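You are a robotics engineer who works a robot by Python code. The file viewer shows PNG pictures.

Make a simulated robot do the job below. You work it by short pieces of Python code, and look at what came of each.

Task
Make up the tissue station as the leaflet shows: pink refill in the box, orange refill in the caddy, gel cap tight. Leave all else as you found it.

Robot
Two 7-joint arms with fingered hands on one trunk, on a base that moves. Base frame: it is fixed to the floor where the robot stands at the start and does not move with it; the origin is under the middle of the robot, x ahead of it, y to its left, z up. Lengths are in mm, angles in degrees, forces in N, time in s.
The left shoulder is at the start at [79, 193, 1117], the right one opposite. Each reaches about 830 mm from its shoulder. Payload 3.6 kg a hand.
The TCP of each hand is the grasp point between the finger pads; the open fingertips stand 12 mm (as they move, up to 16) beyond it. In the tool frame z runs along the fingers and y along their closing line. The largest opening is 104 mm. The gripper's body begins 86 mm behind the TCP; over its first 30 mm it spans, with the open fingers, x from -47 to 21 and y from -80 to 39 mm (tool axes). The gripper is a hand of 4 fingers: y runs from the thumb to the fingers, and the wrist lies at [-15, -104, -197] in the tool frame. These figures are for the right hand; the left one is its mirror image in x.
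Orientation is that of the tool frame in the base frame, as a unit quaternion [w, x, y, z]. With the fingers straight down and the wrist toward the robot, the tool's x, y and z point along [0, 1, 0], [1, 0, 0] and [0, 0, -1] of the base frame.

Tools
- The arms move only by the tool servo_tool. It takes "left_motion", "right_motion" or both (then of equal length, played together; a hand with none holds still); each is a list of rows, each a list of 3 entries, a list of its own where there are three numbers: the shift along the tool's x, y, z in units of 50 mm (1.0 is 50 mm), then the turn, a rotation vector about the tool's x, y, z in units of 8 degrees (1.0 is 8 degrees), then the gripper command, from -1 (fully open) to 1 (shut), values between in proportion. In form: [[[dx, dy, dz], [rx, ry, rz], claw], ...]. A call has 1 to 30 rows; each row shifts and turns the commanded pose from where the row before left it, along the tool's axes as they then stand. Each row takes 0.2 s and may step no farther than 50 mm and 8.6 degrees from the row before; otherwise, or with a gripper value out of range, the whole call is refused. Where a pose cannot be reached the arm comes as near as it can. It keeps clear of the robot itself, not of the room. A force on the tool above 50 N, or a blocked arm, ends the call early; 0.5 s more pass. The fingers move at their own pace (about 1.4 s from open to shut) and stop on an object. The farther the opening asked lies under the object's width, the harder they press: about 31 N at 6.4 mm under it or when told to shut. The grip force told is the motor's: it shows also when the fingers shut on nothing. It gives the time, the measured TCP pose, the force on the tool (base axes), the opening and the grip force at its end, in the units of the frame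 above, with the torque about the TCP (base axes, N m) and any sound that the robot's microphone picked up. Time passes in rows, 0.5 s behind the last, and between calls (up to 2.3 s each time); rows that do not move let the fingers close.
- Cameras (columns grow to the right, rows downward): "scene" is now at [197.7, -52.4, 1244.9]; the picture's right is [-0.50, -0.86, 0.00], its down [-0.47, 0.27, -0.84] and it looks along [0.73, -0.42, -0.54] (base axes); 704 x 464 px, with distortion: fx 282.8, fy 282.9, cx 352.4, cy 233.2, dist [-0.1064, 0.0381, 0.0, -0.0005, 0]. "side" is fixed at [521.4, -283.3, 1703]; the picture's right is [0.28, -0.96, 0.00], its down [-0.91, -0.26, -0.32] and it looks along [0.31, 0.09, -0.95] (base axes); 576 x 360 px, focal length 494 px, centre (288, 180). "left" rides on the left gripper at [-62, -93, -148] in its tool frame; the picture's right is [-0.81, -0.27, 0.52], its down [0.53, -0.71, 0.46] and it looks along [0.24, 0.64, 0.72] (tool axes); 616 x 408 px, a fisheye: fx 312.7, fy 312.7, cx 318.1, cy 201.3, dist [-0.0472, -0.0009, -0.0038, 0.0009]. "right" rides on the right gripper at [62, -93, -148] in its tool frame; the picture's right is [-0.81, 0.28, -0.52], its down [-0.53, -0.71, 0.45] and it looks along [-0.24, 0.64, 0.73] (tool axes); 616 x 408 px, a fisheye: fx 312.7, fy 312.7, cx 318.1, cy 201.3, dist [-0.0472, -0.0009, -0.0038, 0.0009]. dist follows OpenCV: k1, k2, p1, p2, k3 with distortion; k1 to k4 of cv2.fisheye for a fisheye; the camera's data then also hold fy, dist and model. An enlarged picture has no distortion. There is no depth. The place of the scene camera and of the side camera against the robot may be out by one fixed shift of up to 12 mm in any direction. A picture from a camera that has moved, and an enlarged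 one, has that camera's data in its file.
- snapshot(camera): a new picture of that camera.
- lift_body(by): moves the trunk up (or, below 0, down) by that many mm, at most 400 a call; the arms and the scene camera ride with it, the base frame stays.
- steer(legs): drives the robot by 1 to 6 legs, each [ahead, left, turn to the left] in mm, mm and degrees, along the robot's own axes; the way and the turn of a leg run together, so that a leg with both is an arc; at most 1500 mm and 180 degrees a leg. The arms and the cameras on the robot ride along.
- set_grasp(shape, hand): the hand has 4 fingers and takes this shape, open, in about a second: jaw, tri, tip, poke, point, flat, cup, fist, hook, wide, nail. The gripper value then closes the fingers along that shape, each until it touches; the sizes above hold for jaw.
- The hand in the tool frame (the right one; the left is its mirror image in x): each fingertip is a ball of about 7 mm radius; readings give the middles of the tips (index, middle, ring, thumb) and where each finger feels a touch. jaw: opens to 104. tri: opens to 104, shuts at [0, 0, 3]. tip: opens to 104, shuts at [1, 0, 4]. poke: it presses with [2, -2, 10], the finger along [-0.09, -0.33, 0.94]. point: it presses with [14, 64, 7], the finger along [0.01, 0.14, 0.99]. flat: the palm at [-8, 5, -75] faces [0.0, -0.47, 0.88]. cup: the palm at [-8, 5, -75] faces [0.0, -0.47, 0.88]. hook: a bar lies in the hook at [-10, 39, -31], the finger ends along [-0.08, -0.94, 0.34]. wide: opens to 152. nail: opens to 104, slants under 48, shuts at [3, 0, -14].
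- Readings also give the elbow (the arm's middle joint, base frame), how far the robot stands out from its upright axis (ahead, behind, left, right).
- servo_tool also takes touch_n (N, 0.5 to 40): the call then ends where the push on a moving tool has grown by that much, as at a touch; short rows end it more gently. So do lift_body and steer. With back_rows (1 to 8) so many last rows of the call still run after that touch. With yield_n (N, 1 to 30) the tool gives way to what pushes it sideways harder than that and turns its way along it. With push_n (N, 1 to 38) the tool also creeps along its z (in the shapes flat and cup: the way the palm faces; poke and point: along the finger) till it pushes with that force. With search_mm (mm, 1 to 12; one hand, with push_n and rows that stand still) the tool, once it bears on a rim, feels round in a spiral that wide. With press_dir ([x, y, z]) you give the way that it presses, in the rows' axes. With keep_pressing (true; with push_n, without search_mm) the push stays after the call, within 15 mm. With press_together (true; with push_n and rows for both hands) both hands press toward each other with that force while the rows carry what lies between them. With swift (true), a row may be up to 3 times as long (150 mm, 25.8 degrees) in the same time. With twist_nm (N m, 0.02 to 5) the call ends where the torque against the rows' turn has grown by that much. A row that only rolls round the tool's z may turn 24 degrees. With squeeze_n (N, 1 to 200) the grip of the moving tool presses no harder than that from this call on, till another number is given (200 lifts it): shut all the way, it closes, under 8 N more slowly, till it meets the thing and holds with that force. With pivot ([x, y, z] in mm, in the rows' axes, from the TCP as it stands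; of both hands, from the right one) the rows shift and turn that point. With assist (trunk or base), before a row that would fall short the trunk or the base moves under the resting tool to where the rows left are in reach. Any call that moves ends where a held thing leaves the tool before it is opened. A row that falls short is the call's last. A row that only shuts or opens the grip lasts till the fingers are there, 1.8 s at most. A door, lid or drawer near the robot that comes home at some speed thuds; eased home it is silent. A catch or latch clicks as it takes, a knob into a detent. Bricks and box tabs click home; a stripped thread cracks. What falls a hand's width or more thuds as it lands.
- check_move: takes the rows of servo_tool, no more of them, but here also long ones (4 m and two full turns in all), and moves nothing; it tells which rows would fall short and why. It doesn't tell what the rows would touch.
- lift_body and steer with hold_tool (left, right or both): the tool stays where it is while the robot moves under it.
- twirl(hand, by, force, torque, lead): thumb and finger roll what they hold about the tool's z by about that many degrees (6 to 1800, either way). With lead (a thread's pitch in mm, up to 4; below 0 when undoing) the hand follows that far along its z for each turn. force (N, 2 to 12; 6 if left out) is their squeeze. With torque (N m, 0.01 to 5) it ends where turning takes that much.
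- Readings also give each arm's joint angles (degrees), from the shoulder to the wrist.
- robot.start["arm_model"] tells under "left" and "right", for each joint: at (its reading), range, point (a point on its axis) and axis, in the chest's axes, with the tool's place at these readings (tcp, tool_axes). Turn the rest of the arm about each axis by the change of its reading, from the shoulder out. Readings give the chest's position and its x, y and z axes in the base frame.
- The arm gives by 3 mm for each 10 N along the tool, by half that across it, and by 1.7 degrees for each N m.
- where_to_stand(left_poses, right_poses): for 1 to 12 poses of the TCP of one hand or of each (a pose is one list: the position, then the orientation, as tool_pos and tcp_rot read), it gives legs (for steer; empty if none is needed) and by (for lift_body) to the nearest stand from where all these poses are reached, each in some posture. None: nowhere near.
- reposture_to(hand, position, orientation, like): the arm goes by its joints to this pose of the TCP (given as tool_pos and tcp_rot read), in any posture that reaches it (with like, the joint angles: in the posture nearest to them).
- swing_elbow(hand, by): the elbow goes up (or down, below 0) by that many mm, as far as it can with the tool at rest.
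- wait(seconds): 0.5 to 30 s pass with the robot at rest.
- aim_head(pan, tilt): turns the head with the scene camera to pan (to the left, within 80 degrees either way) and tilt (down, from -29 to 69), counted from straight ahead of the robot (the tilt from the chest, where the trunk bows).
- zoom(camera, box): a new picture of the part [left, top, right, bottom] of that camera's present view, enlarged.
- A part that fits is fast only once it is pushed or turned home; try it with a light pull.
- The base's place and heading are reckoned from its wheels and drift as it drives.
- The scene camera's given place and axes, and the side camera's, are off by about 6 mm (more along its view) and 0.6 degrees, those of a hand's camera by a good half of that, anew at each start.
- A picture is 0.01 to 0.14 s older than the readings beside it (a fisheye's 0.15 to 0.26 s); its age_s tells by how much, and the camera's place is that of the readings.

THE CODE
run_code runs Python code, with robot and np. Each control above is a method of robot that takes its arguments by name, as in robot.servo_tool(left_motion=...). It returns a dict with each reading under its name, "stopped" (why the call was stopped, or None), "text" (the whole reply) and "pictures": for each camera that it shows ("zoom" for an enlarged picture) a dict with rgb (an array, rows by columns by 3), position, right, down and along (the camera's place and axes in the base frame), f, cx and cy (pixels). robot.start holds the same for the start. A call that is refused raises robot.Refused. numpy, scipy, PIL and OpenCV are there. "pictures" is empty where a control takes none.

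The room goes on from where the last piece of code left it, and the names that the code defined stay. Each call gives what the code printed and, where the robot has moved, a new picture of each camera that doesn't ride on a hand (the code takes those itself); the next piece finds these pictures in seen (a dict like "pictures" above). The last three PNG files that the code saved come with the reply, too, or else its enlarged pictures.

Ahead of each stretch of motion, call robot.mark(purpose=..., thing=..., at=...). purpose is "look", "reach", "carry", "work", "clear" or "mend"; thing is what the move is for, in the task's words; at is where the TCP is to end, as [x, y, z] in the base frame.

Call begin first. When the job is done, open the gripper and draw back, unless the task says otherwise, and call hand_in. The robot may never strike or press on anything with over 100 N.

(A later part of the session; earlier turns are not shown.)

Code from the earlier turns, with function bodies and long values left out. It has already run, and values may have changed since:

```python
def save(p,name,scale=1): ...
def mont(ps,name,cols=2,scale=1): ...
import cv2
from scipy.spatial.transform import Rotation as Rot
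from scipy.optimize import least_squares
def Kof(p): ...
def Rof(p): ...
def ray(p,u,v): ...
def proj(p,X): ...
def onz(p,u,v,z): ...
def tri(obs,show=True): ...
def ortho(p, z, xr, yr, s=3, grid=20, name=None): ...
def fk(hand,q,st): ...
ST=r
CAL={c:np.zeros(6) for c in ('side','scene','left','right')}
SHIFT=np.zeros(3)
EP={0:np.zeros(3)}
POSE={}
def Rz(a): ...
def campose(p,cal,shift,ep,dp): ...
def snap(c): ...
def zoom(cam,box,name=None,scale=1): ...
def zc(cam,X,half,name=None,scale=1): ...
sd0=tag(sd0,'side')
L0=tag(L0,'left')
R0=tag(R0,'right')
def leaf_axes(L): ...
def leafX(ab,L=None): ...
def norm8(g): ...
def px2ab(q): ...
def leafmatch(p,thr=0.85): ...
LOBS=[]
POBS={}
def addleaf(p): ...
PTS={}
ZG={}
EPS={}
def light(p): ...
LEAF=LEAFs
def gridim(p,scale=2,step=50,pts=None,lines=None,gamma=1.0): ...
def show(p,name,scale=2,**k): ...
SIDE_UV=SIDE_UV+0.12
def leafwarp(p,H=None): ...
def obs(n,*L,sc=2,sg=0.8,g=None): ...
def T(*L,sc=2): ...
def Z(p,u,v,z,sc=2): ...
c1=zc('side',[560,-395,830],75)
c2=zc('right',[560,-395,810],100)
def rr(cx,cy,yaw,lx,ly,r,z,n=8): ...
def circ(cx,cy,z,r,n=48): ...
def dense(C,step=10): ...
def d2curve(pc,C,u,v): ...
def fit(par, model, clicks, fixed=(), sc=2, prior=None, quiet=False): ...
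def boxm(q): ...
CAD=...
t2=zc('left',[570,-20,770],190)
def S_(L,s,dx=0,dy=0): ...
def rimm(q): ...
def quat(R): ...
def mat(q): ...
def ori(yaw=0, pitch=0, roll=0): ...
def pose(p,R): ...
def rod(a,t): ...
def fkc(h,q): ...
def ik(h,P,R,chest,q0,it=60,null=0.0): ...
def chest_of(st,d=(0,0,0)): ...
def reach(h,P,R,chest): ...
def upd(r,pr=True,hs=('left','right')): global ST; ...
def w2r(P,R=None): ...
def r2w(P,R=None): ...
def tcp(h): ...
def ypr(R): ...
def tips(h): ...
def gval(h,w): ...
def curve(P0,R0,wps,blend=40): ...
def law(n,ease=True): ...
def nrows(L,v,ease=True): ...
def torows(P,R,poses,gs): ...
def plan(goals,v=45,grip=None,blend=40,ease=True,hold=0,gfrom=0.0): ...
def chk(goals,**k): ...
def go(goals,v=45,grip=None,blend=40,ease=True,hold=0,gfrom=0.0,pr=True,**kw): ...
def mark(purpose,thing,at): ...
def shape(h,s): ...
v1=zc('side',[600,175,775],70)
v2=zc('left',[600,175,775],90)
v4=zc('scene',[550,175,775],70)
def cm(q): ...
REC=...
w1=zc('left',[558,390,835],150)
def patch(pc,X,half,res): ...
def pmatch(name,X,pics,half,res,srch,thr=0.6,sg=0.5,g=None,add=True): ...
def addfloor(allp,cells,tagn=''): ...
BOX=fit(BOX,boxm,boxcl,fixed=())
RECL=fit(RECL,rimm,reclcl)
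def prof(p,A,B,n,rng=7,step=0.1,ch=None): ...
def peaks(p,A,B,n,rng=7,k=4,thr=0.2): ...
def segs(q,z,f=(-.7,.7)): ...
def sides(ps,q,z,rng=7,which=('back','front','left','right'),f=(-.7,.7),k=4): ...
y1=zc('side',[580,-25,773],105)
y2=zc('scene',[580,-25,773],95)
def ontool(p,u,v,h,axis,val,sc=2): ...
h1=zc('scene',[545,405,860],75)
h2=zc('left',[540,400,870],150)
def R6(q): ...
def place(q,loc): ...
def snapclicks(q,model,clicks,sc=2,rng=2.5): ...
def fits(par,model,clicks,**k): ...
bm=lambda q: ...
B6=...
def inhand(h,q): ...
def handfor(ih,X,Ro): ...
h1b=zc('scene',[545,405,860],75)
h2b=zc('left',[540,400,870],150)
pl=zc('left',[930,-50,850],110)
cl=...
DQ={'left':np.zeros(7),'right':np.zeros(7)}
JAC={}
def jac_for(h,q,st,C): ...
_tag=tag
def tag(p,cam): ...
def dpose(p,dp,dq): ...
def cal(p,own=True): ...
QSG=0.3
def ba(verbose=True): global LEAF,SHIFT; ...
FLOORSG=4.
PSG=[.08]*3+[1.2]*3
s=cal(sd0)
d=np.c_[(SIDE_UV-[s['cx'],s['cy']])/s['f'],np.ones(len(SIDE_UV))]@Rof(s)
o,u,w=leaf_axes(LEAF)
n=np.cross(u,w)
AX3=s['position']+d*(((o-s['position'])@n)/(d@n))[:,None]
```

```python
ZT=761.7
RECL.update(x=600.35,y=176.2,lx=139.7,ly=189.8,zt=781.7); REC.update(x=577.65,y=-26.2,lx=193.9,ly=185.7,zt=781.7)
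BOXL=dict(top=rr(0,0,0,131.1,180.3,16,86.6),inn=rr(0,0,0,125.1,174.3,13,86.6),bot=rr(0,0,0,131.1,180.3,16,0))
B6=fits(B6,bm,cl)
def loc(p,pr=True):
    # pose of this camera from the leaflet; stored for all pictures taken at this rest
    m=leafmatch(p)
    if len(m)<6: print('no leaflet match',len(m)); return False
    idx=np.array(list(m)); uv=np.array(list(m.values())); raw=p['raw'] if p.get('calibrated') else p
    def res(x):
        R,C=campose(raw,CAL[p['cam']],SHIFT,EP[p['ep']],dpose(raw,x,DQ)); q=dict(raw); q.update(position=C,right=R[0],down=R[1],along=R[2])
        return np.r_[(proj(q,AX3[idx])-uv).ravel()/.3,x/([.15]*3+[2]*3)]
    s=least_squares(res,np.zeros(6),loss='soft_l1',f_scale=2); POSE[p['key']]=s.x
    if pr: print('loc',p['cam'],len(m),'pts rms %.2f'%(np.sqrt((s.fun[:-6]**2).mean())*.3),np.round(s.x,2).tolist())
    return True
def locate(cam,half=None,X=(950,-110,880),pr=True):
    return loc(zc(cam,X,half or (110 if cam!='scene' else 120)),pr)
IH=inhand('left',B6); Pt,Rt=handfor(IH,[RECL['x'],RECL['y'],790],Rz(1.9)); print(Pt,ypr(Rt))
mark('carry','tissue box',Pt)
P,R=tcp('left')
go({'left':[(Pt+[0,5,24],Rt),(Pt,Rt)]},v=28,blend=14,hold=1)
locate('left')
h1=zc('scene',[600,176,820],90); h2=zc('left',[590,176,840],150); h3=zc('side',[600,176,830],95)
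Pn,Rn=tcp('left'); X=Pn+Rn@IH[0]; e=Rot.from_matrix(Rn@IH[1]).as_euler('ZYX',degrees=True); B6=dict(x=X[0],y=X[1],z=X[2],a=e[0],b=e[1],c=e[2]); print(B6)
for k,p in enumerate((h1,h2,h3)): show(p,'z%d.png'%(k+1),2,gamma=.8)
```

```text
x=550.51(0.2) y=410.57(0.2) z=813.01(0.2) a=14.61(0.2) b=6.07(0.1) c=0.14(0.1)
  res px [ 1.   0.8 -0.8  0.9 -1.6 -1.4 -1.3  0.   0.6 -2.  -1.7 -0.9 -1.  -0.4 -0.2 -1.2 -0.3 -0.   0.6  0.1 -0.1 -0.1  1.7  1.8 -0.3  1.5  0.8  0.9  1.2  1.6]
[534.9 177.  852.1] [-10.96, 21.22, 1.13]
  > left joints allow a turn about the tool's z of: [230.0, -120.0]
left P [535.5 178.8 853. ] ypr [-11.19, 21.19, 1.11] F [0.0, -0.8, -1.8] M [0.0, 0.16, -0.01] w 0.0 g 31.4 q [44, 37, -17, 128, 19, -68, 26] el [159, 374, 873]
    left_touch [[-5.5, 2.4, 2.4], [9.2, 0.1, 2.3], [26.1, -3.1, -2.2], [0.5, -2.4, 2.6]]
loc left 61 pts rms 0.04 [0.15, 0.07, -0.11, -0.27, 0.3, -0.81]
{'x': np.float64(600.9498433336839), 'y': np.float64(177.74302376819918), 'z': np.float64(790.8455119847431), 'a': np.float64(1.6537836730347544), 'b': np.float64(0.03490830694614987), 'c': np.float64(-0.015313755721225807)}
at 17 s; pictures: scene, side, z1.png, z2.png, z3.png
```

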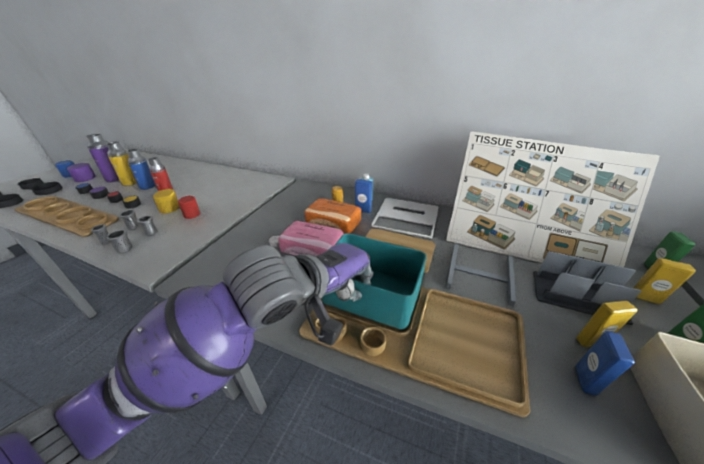

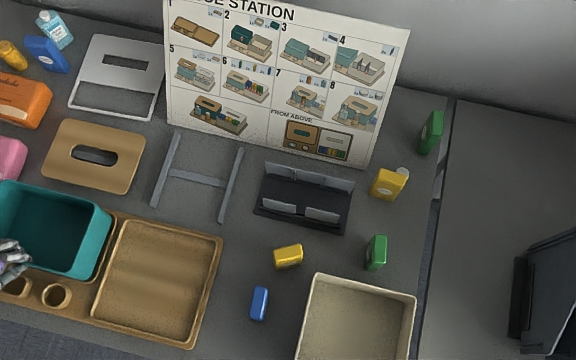

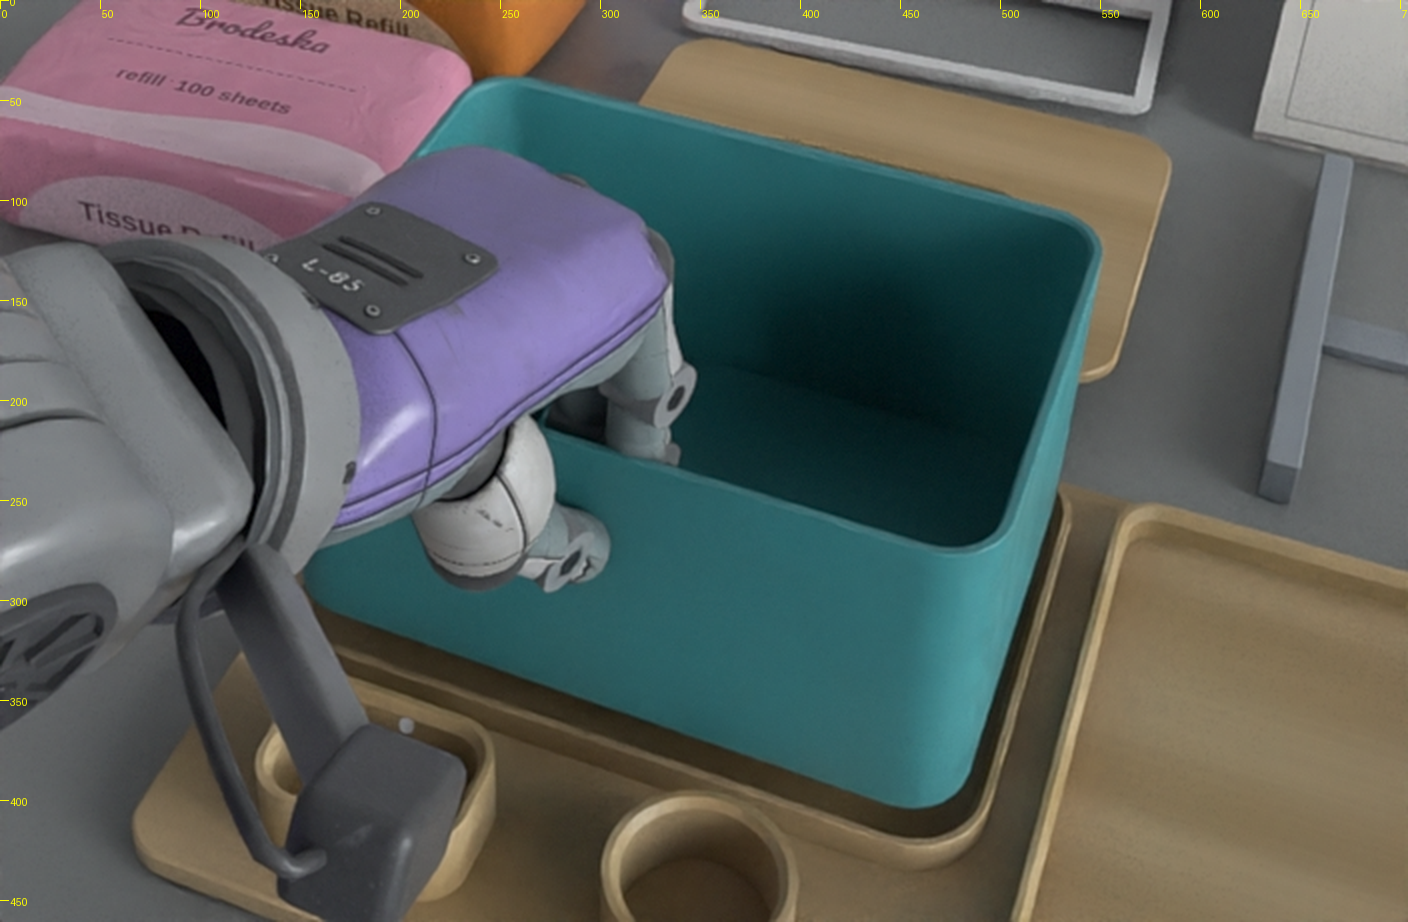

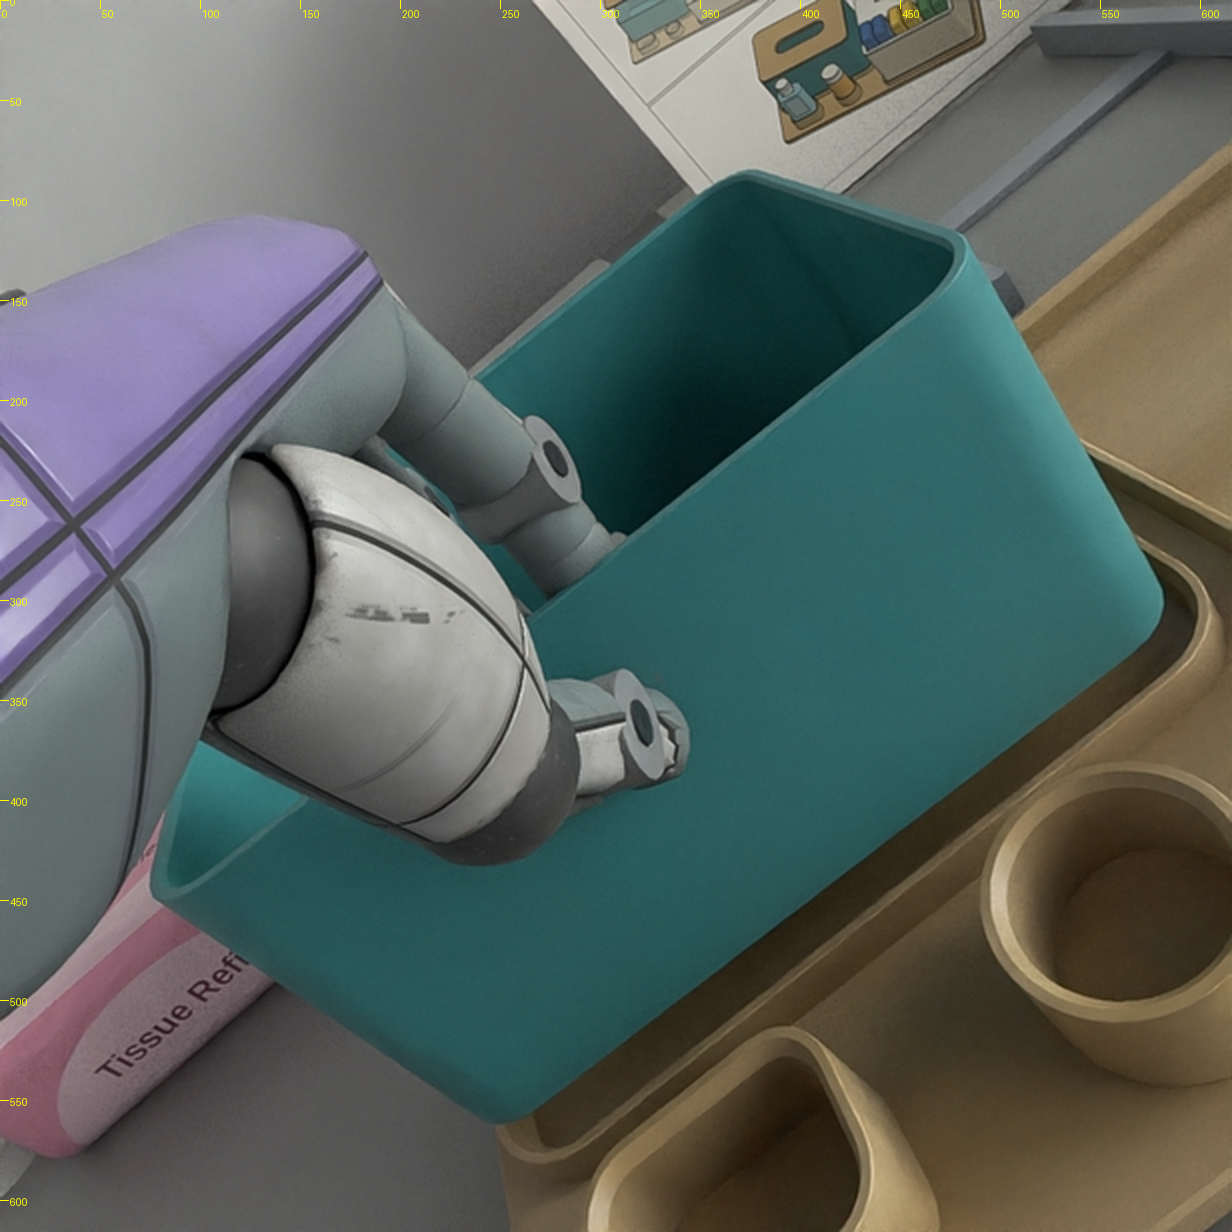

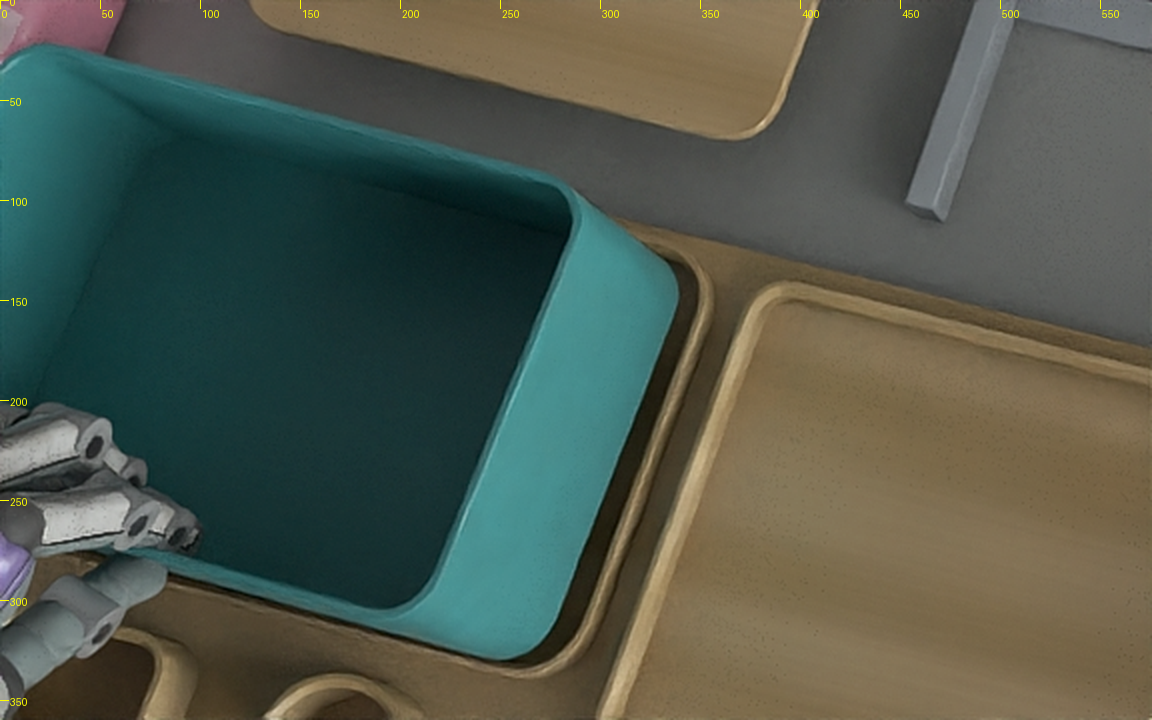

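```python
cl=[(h1,'top',[(500,78),(700,120),(900,168),(1050,205)]),(h1,'inn',[(600,448),(800,507),(950,547),(1030,425),(1070,310)]),(h1,'bot',[(400,639),(600,708),(800,778),(915,808)]),
 (h2,'top',[(500,363),(650,236),(745,171),(850,195),(930,221),(160,820)]),(h2,'inn',[(640,522),(800,399),(900,314),(240,846)]),(h2,'bot',[(500,1124),(700,984),(900,834),(1100,678)]),
 (h3,'top',[(45,43),(200,82),(400,137),(520,168)]),(h3,'inn',[(250,573),(380,608),(470,478),(530,335)]),(h3,'bot',[(500,659),(590,515),(650,375),(679,295)])]
B6=fits(B6,bm,cl)
sides([h1,h2,h3],RECL,781.7,which=('front','right'),f=(-.7,0),rng=3.5,k=3)
```

```text
x=599.75(0.2) y=178.30(0.2) z=790.29(0.2) a=1.53(0.2) b=0.12(0.1) c=0.98(0.1)
  res px [-1.2 -0.3  2.9  1.8 -1.4 -2.7 -3.9 -0.6 -0.3 -0.6 -1.5 -2.6 -2.4 -3.9 -0.4 -0.4  0.3 -0.6  2.2  0.6  0.7  0.8  0.5  0.   0.1  0.   0.4 -0.9 -1.3 -1.1 -1.6
  1.   1.3  1.   1.6  0.  -0.6  1.5  1.1]
front scene slope -0.72 [(-2.4, 35), (0.1, -17)]
front left  slope -0.84 [(-1.1, 39), (0.3, 17), (1.2, -22)]
front side  slope -0.03 [(-2.2, 50), (-0.8, -11)]
right scene slope -0.06 [(-2.2, 61), (-0.8, 19), (0.2, -60)]
right left  slope  0.37 [(-2.1, 7), (3.4, -31)]
right side  slope -0.40 [(-1.5, 50), (0.2, 36), (1.5, -38)]
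at 17 s; pictures: none, as the robot has not moved
```

```python
IH=inhand('left',B6)
P1,R1=handfor(IH,[600.35,176.3,785],Rz(1.85)@Rot.from_euler('x',0.25,degrees=True).as_matrix()); P2=P1+[0,0,-19]
mark('carry','tissue box',P2)
r=go({'left':[(P1,R1),(P2,R1)]},v=4,blend=2,touch_n=5,ease=False)
P,R=tcp('left'); print('bottom z',(P+R@IH[0]))
h1=zc('scene',[600,176,800],90); show(h1,'z1.png',1.5,gamma=.8)
```

```text
STOPPED: stopped in row 6 (left hand): the force on the tool changed by as much as was asked; the commanded pose now lies on the row's line, as far along as the tool got
  > left joints allow a turn about the tool's z of: [230.0, -120.0]
  > stopped in row 6 (left hand): the force on the tool changed by as much as was asked; the commanded pose now lies on the row's line, as far along as the tool got
left P [535.2 175.6 837.5] ypr [-10.32, 21.64, 0.4] F [-0.2, 2.6, -0.7] M [-0.05, 0.15, -0.05] w 0.0 g 31.4 q [41, 36, -18, 127, 16, -65, 27] el [151, 368, 866]
    left_touch [[-6.4, 2.5, 1.9], [7.1, -0.4, 1.9], [25.7, -3.3, -1.9], [-1.0, -1.6, 3.7]]
bottom z [599.8 175.  775.2]
at 19 s; pictures: scene, side, z1.png
```

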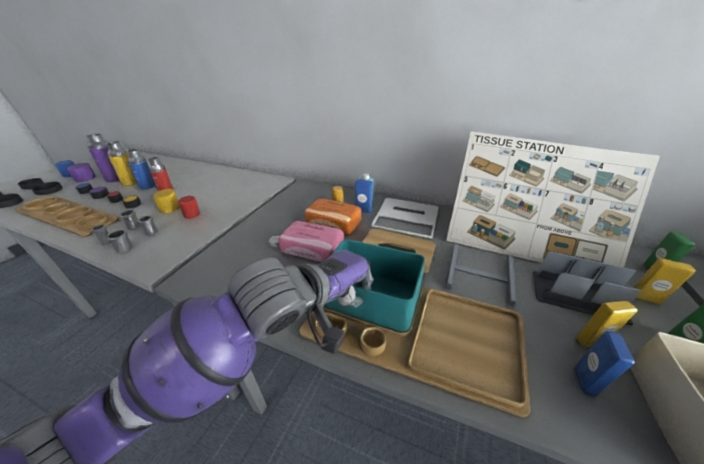

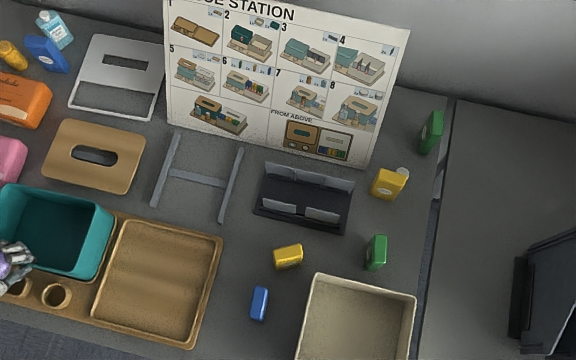

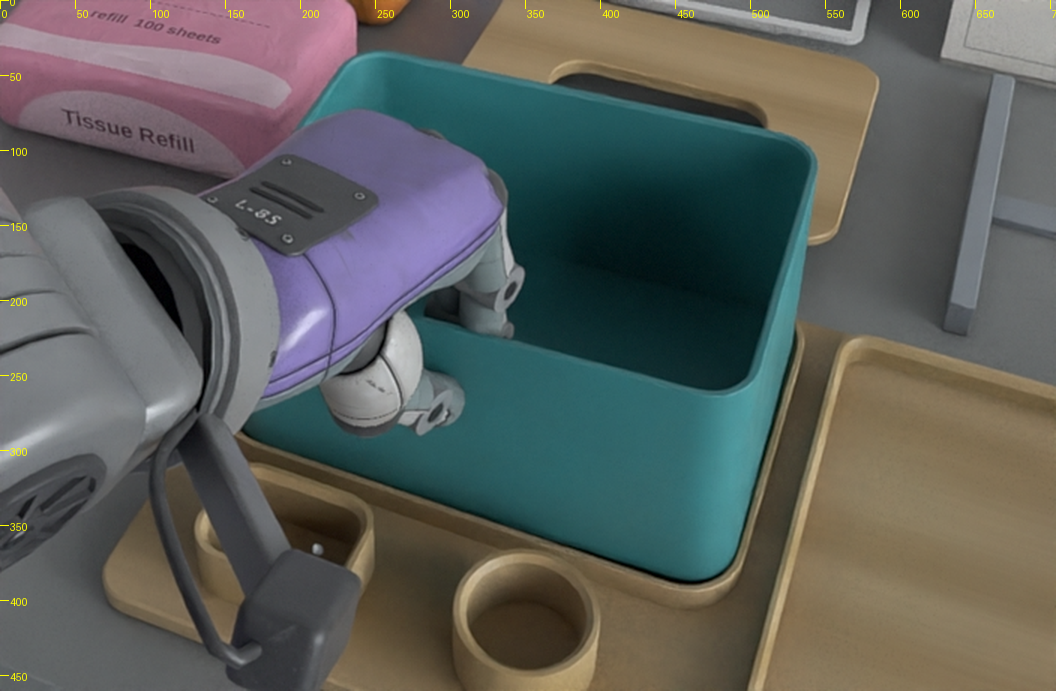

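```python
P,R=tcp('left')
r=go({'left':[(P+[0.3,1.0,-1.5],None),(P+[0.3,1.0,-9],None)]},v=2.5,blend=1,touch_n=8,ease=False)
P,R=tcp('left'); print('bottom z',(P+R@IH[0]))
h1=zc('scene',[600,176,800],90); h3=zc('side',[600,176,830],95); show(h1,'z1.png',1.5,gamma=.8)
Bq=dict(x=600.35,y=176.2,a=1.9,lx=131.1,ly=180.3)
sides([h1,h3],Bq,858,which=('back','front','right'),f=(-.75,-.35),rng=7,k=3); sides([h1,h3],Bq,858,which=('back',),f=(.3,.75),rng=7,k=3)
```

```text
STOPPED: stopped in row 4 (left hand): the force on the tool changed by as much as was asked; the commanded pose now lies on the row's line, as far along as the tool got
  > left joints allow a turn about the tool's z of: [230.0, -120.0]
  > stopped in row 4 (left hand): the force on the tool changed by as much as was asked; the commanded pose now lies on the row's line, as far along as the tool got
left P [535.6 177.  834.3] ypr [-10.4, 21.74, 0.34] F [0.5, -0.5, 0.5] M [0.04, 0.16, 0.03] w 0.0 g 30.9 q [41, 36, -18, 126, 16, -64, 27] el [148, 366, 868]
    left_touch [[-7.0, 3.3, 2.4], [10.9, -1.1, 1.9], [26.8, -2.9, -1.8], [0.1, -2.4, 2.9]]
bottom z [600.3 176.2 772.1]
back  scene slope  1.24 [(-0.9, 12), (3.7, -31)]
back  side  slope  0.19 [(-2.8, 15), (-0.3, -17)]
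front scene slope -0.88 [(-4.7, 39)]
front side  slope -0.03 [(-2.8, 35), (1.4, -55), (4.4, 45)]
right scene slope -0.08 [(-2.4, 51), (5.4, -78), (6.7, 53)]
right side  slope -0.44 [(-2.0, 38), (-0.1, 56), (1.0, -15)]
back  scene slope  1.24 [(-0.7, 12), (3.6, 20)]
back  side  slope  0.19 [(-4.5, 4), (-2.8, 9), (-0.4, -16)]
at 20 s; pictures: scene, side, z1.png
```

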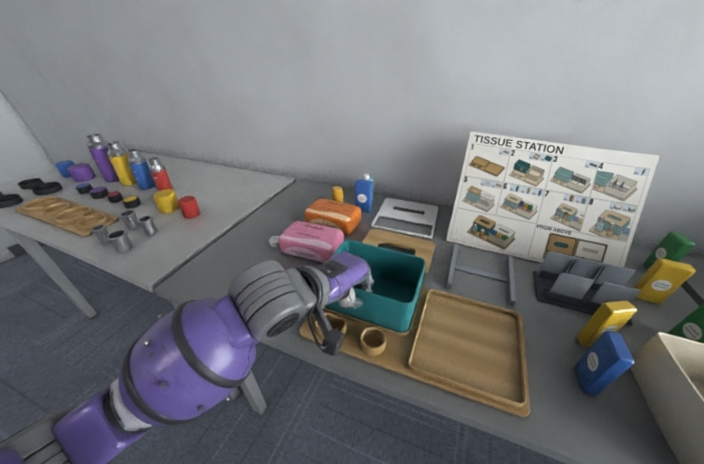

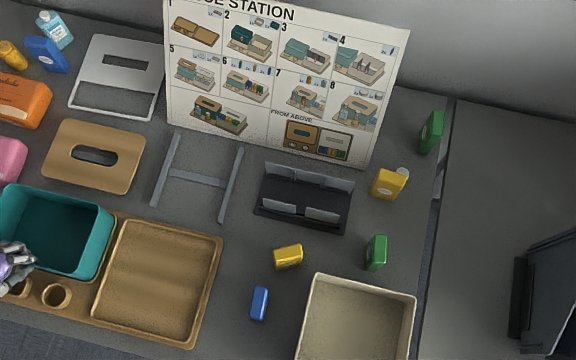

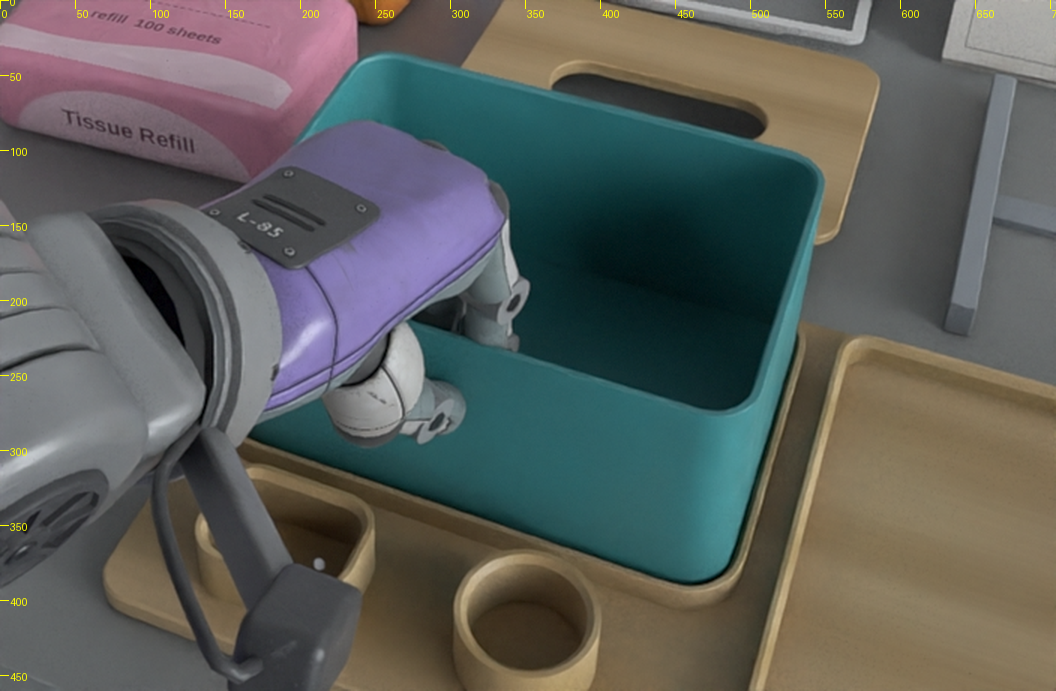

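```python
P,R=tcp('left')
mark('clear','tissue box',[570,330,925])
go({'left':[(None,None)]},grip={'left':gval('left',20)},pr=False)
go({'left':[(P+[0,0,62],None),([570,330,925],ori(0,12))]},v=35,blend=22)
h1=zc('scene',[600,176,800],90); h3=zc('side',[600,176,830],95)
sides([h1,h3],Bq,860.5,which=('back','front','right'),f=(-.7,.3),rng=6,k=3)
cadcl=[(c1,'top',[(400,64),(700,138),(1000,214),(1068,320),(1040,500),(1010,690),(1066,236),(293,57)]),
 (c2,'top',[(700,267),(900,414),(1050,525),(500,260),(400,367),(300,475),(1085,640),(1101,578),(573,184),(226,560)]),
 (c2,'bot',[(250,865),(500,1008),(700,1122),(780,1164)])]
CAD=fits(dict(CAD,zb=ZT,t=3),boxm,cadcl,fixed=('zb','t'))
sides([c1,c2],CAD,CAD['zt'],rng=6,f=(-.1,.7))
show(h1,'z1.png',1.5,gamma=.8)
```

```text
> left joints allow a turn about the tool's z of: [190.0, -60.0]
left P [571.1 330.2 925.4] ypr [0.0, 12.02, 0.0] F [-0.4, 0.0, -0.7] M [0.0, -0.02, 0.01] w 19.5 g 0.0 q [57, 48, -5, 113, 41, -80, 20] el [196, 424, 940]
back  scene slope  1.25 [(-4.4, 13), (-0.0, -21)]
back  side  slope  0.19 [(-3.4, 14), (-0.4, -20)]
front scene slope -0.89 [(-3.2, 36), (-0.7, -10)]
front side  slope -0.03 [(-3.4, 37), (1.6, -52), (4.6, 51)]
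right scene slope -0.08 [(-2.2, 46), (0.2, 39), (4.6, -33)]
right side  slope -0.44 [(-0.9, 43), (1.1, 46), (2.2, -11)]
x=572.43(0.1) y=-395.94(0.1) a=2.01(0.1) lx=183.72(0.3) ly=177.34(0.3) r=7.10(0.6) zt=844.91(0.3)
  res px [-0.2  0.2  0.1 -0.2 -0.1  0.  -0.6  1.2 -0.   0.1  0.2 -3.7  0.5  0.1  0.6  0.3 -0.1 -0.   0.3 -0.  -0.3 -0.1]
back  side  slope  0.16 [(-0.0, -163)]
back  right slope  1.58 [(-0.0, -57)]
front right slope -0.89 [(-1.5, 39), (1.1, -9)]
left  side  slope -0.03 [(-2.0, 203), (-1.1, -134), (0.9, -123)]
left  right slope  0.27 [(-1.7, -86), (0.3, -125)]
right side  slope  0.23 [(-2.3, 84), (-0.8, 47), (-0.0, -202)]
right right slope  0.40 [(-1.9, 57), (0.4, -120), (2.8, 25)]
at 24 s; pictures: scene, side, z1.png
```

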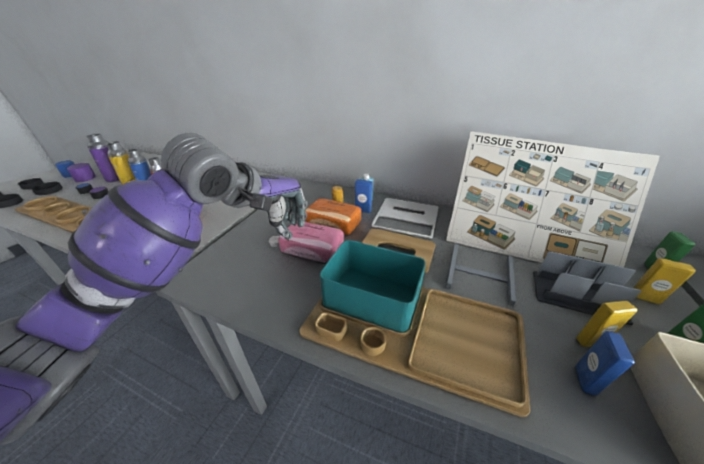

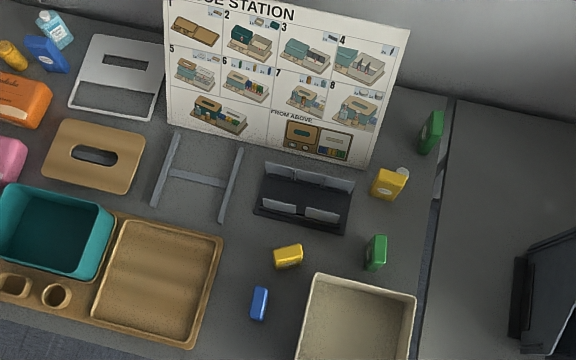

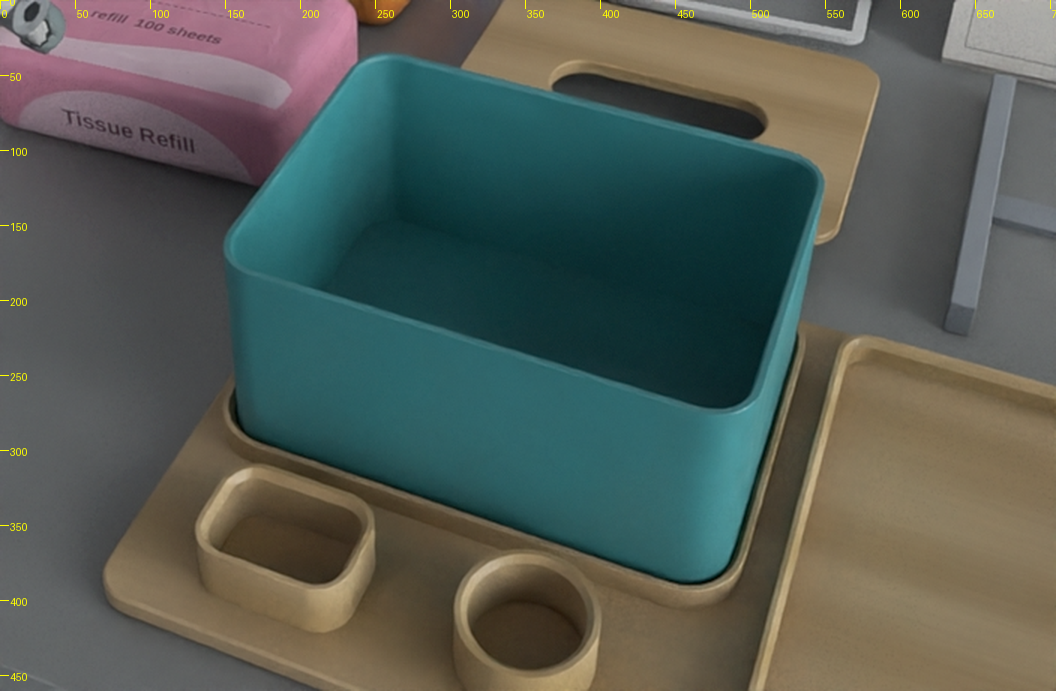

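```python
BOX.update(x=600.2,y=175.7,a=1.9,lx=131.1,ly=180.3,zt=860.7,zb=774.1)
Rc=ori(14.2,21.5,-0.4); Pc=np.array([481.3,-398.5,821])
G={'right':[([440,-420,915],ori(10,15)),(Pc+[0,0,50],Rc),(Pc,Rc)]}
chk(G,v=35,blend=25)
for P_ in (Pc,Pc+[0,0,140],[486,-29,960],[486,-29,833]):
    b=reach('right',P_,Rc,chest_of(ST)); print(None if b is None else (round(b[0]),b[1].round(),b[2].round()))
pl=plan({'right':G['right']+[(Pc+[0,0,140],Rc),([486,-29,960],Rc),([486,-29,833],Rc)]},v=49,blend=5,ease=False); print(len(pl['right_motion'])); print(robot.check_move(**pl)['text'])
```

```text
9 rows: every row is in reach
right fingertips at the last pose, as now bent (base frame): [[533.0, -379.0, 839.0], [539.0, -395.0, 839.0], [541.0, -412.0, 843.0], [429.0, -412.0, 797.0]]
(33, array([ 79.,  95., -80., 111., -10.,  -5.,  93.]), array([  82., -506., 1122.]))
(25, array([ 43., 120., -37., 119.,  57.,   3.,  48.]), array([  75., -472., 1258.]))
(6, array([103.,  39., -74., 138.,  26., -91.,  75.]), array([ 328., -366., 1043.]))
(13, array([ 62.,  33., -58., 131.,  -2., -79.,  55.]), array([ 231., -343.,  889.]))
18
every row is in reach
right fingertips at the last pose, as now bent (base frame): [[538.0, -9.0, 852.0], [544.0, -26.0, 851.0], [546.0, -42.0, 855.0], [434.0, -42.0, 810.0]]
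at 24 s; pictures: scene, side
```

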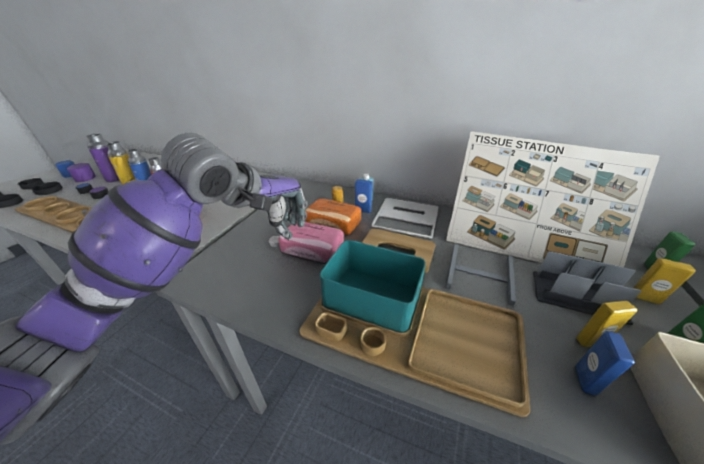

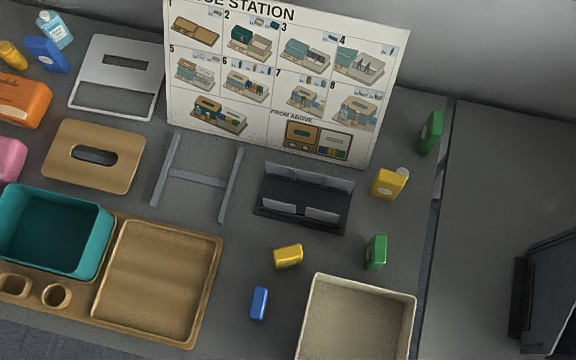

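```python
mark('reach','caddy',Pc)
go(G,v=30,blend=25,grip={'right':gval('right',22)})
q1=zc('right',Pc,130); 
go({'right':[(None,None)]},grip={'right':1.0},hold=1)
print(ST['right_fingertips'])
locate('right')
h2=zc('right',[540,-396,830],170); h3=zc('side',[570,-396,830],80)
show(h2,'z1.png',1.6,lines=list(boxm(CAD).values())); show(h3,'z2.png',1.6,lines=list(boxm(CAD).values()))
```

```text
> right joints allow a turn about the tool's z of: [150.0, -290.0]
right P [ 483.  -397.7  821.4] ypr [13.86, 21.57, -0.24] F [-0.7, 0.1, 0.5] M [0.02, 0.0, 0.0] w 22.6 g 0.0 q [84, 95, -85, 112, -4, -5, 87] el [84, -510, 1121]
  > right joints allow a turn about the tool's z of: [150.0, -290.0]
right P [ 480.  -399.1  821.6] ypr [14.02, 21.41, -0.25] F [0.4, -0.7, 2.7] M [-0.08, 0.13, 0.08] w 0.4 g 31.2 q [84, 95, -85, 112, -4, -5, 87] el [80, -508, 1120]
    right_mean force [0.33, -0.18, 0.57]
    right_touch [[6.9, 3.5, 3.5], [-8.9, 1.6, 0.9], [-26.5, 1.5, -1.1], [-0.1, -2.4, 4.2]]
[[6.0, 7.0, 3.9], [-9.6, 5.3, 1.3], [-27.1, 6.7, 1.3], [1.3, -6.1, 2.1]]
loc right 57 pts rms 0.07 [-0.07, -0.12, 0.07, -0.87, -0.34, -0.27]
at 28 s; pictures: scene, side, z1.png, z2.png
```

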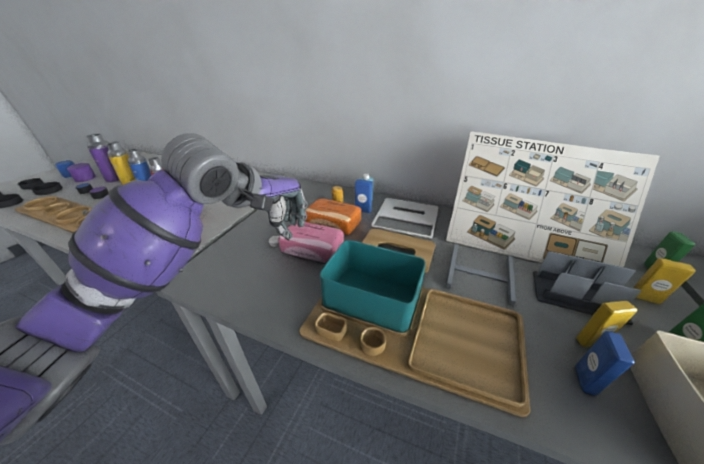

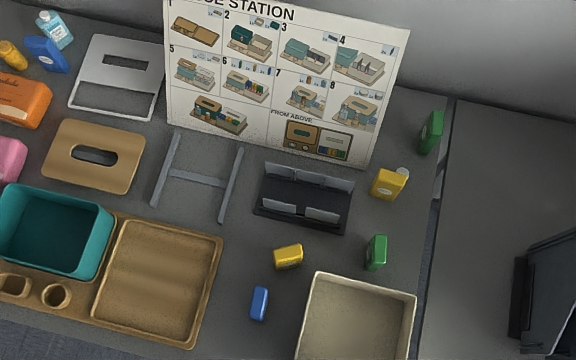

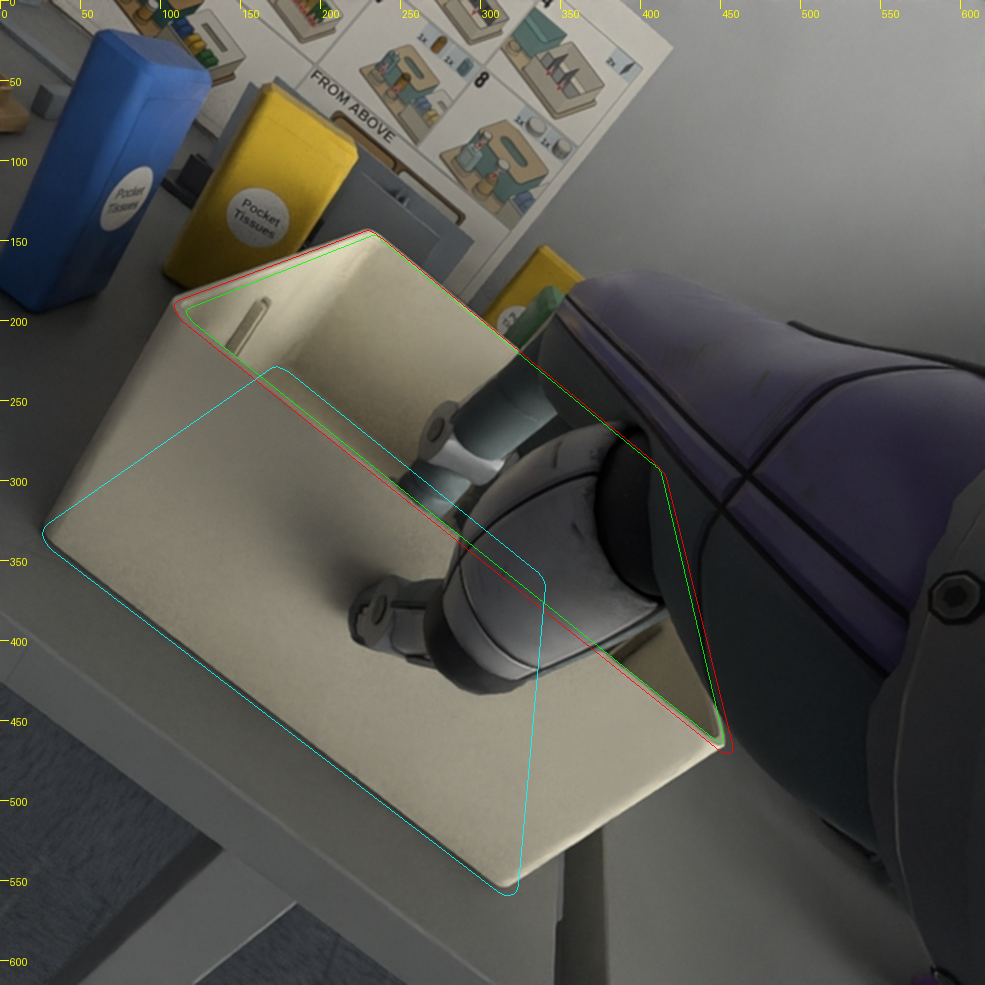

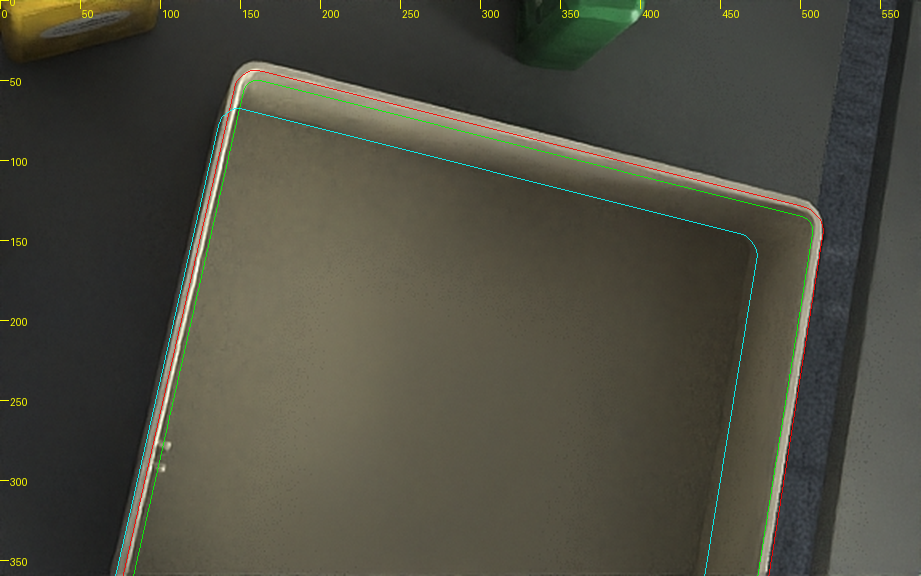

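```python
P,R=tcp('right')
mark('carry','caddy',P+[0,0,145])
go({'right':[(P+[0,0,145],None)]},v=25,hold=2)
print(ST['right_fingertips'])
locate('right')
h2=zc('right',[540,-396,965],170); h3=zc('side',[590,-396,965],100); h1=zc('scene',[560,-380,960],100)
show(h2,'z1.png',2); show(h3,'z2.png',2); show(h1,'z3.png',1)
```

```text
> right joints allow a turn about the tool's z of: [150.0, -360.0]
right P [ 481.5 -398.9  965.8] ypr [13.87, 21.48, -0.32] F [-0.2, -0.7, -2.9] M [0.0, 0.29, -0.01] w 0.0 g 31.2 q [45, 119, -38, 119, 25, 2, 80] el [69, -476, 1255]
    right_mean force [0.01, -0.16, -2.38]
    right_touch [[7.2, 3.8, 2.9], [-10.3, 0.6, 1.1], [-26.3, 0.1, -1.6], [0.1, -1.9, 4.0]]
[[5.1, 8.1, 4.4], [-11.3, 4.3, 3.3], [-27.0, 3.8, 0.8], [1.3, -6.1, 2.1]]
loc right 51 pts rms 0.08 [-0.12, -0.03, 0.03, -1.06, -1.33, -0.65]
at 30 s; pictures: scene, side, z1.png, z2.png, z3.png
```

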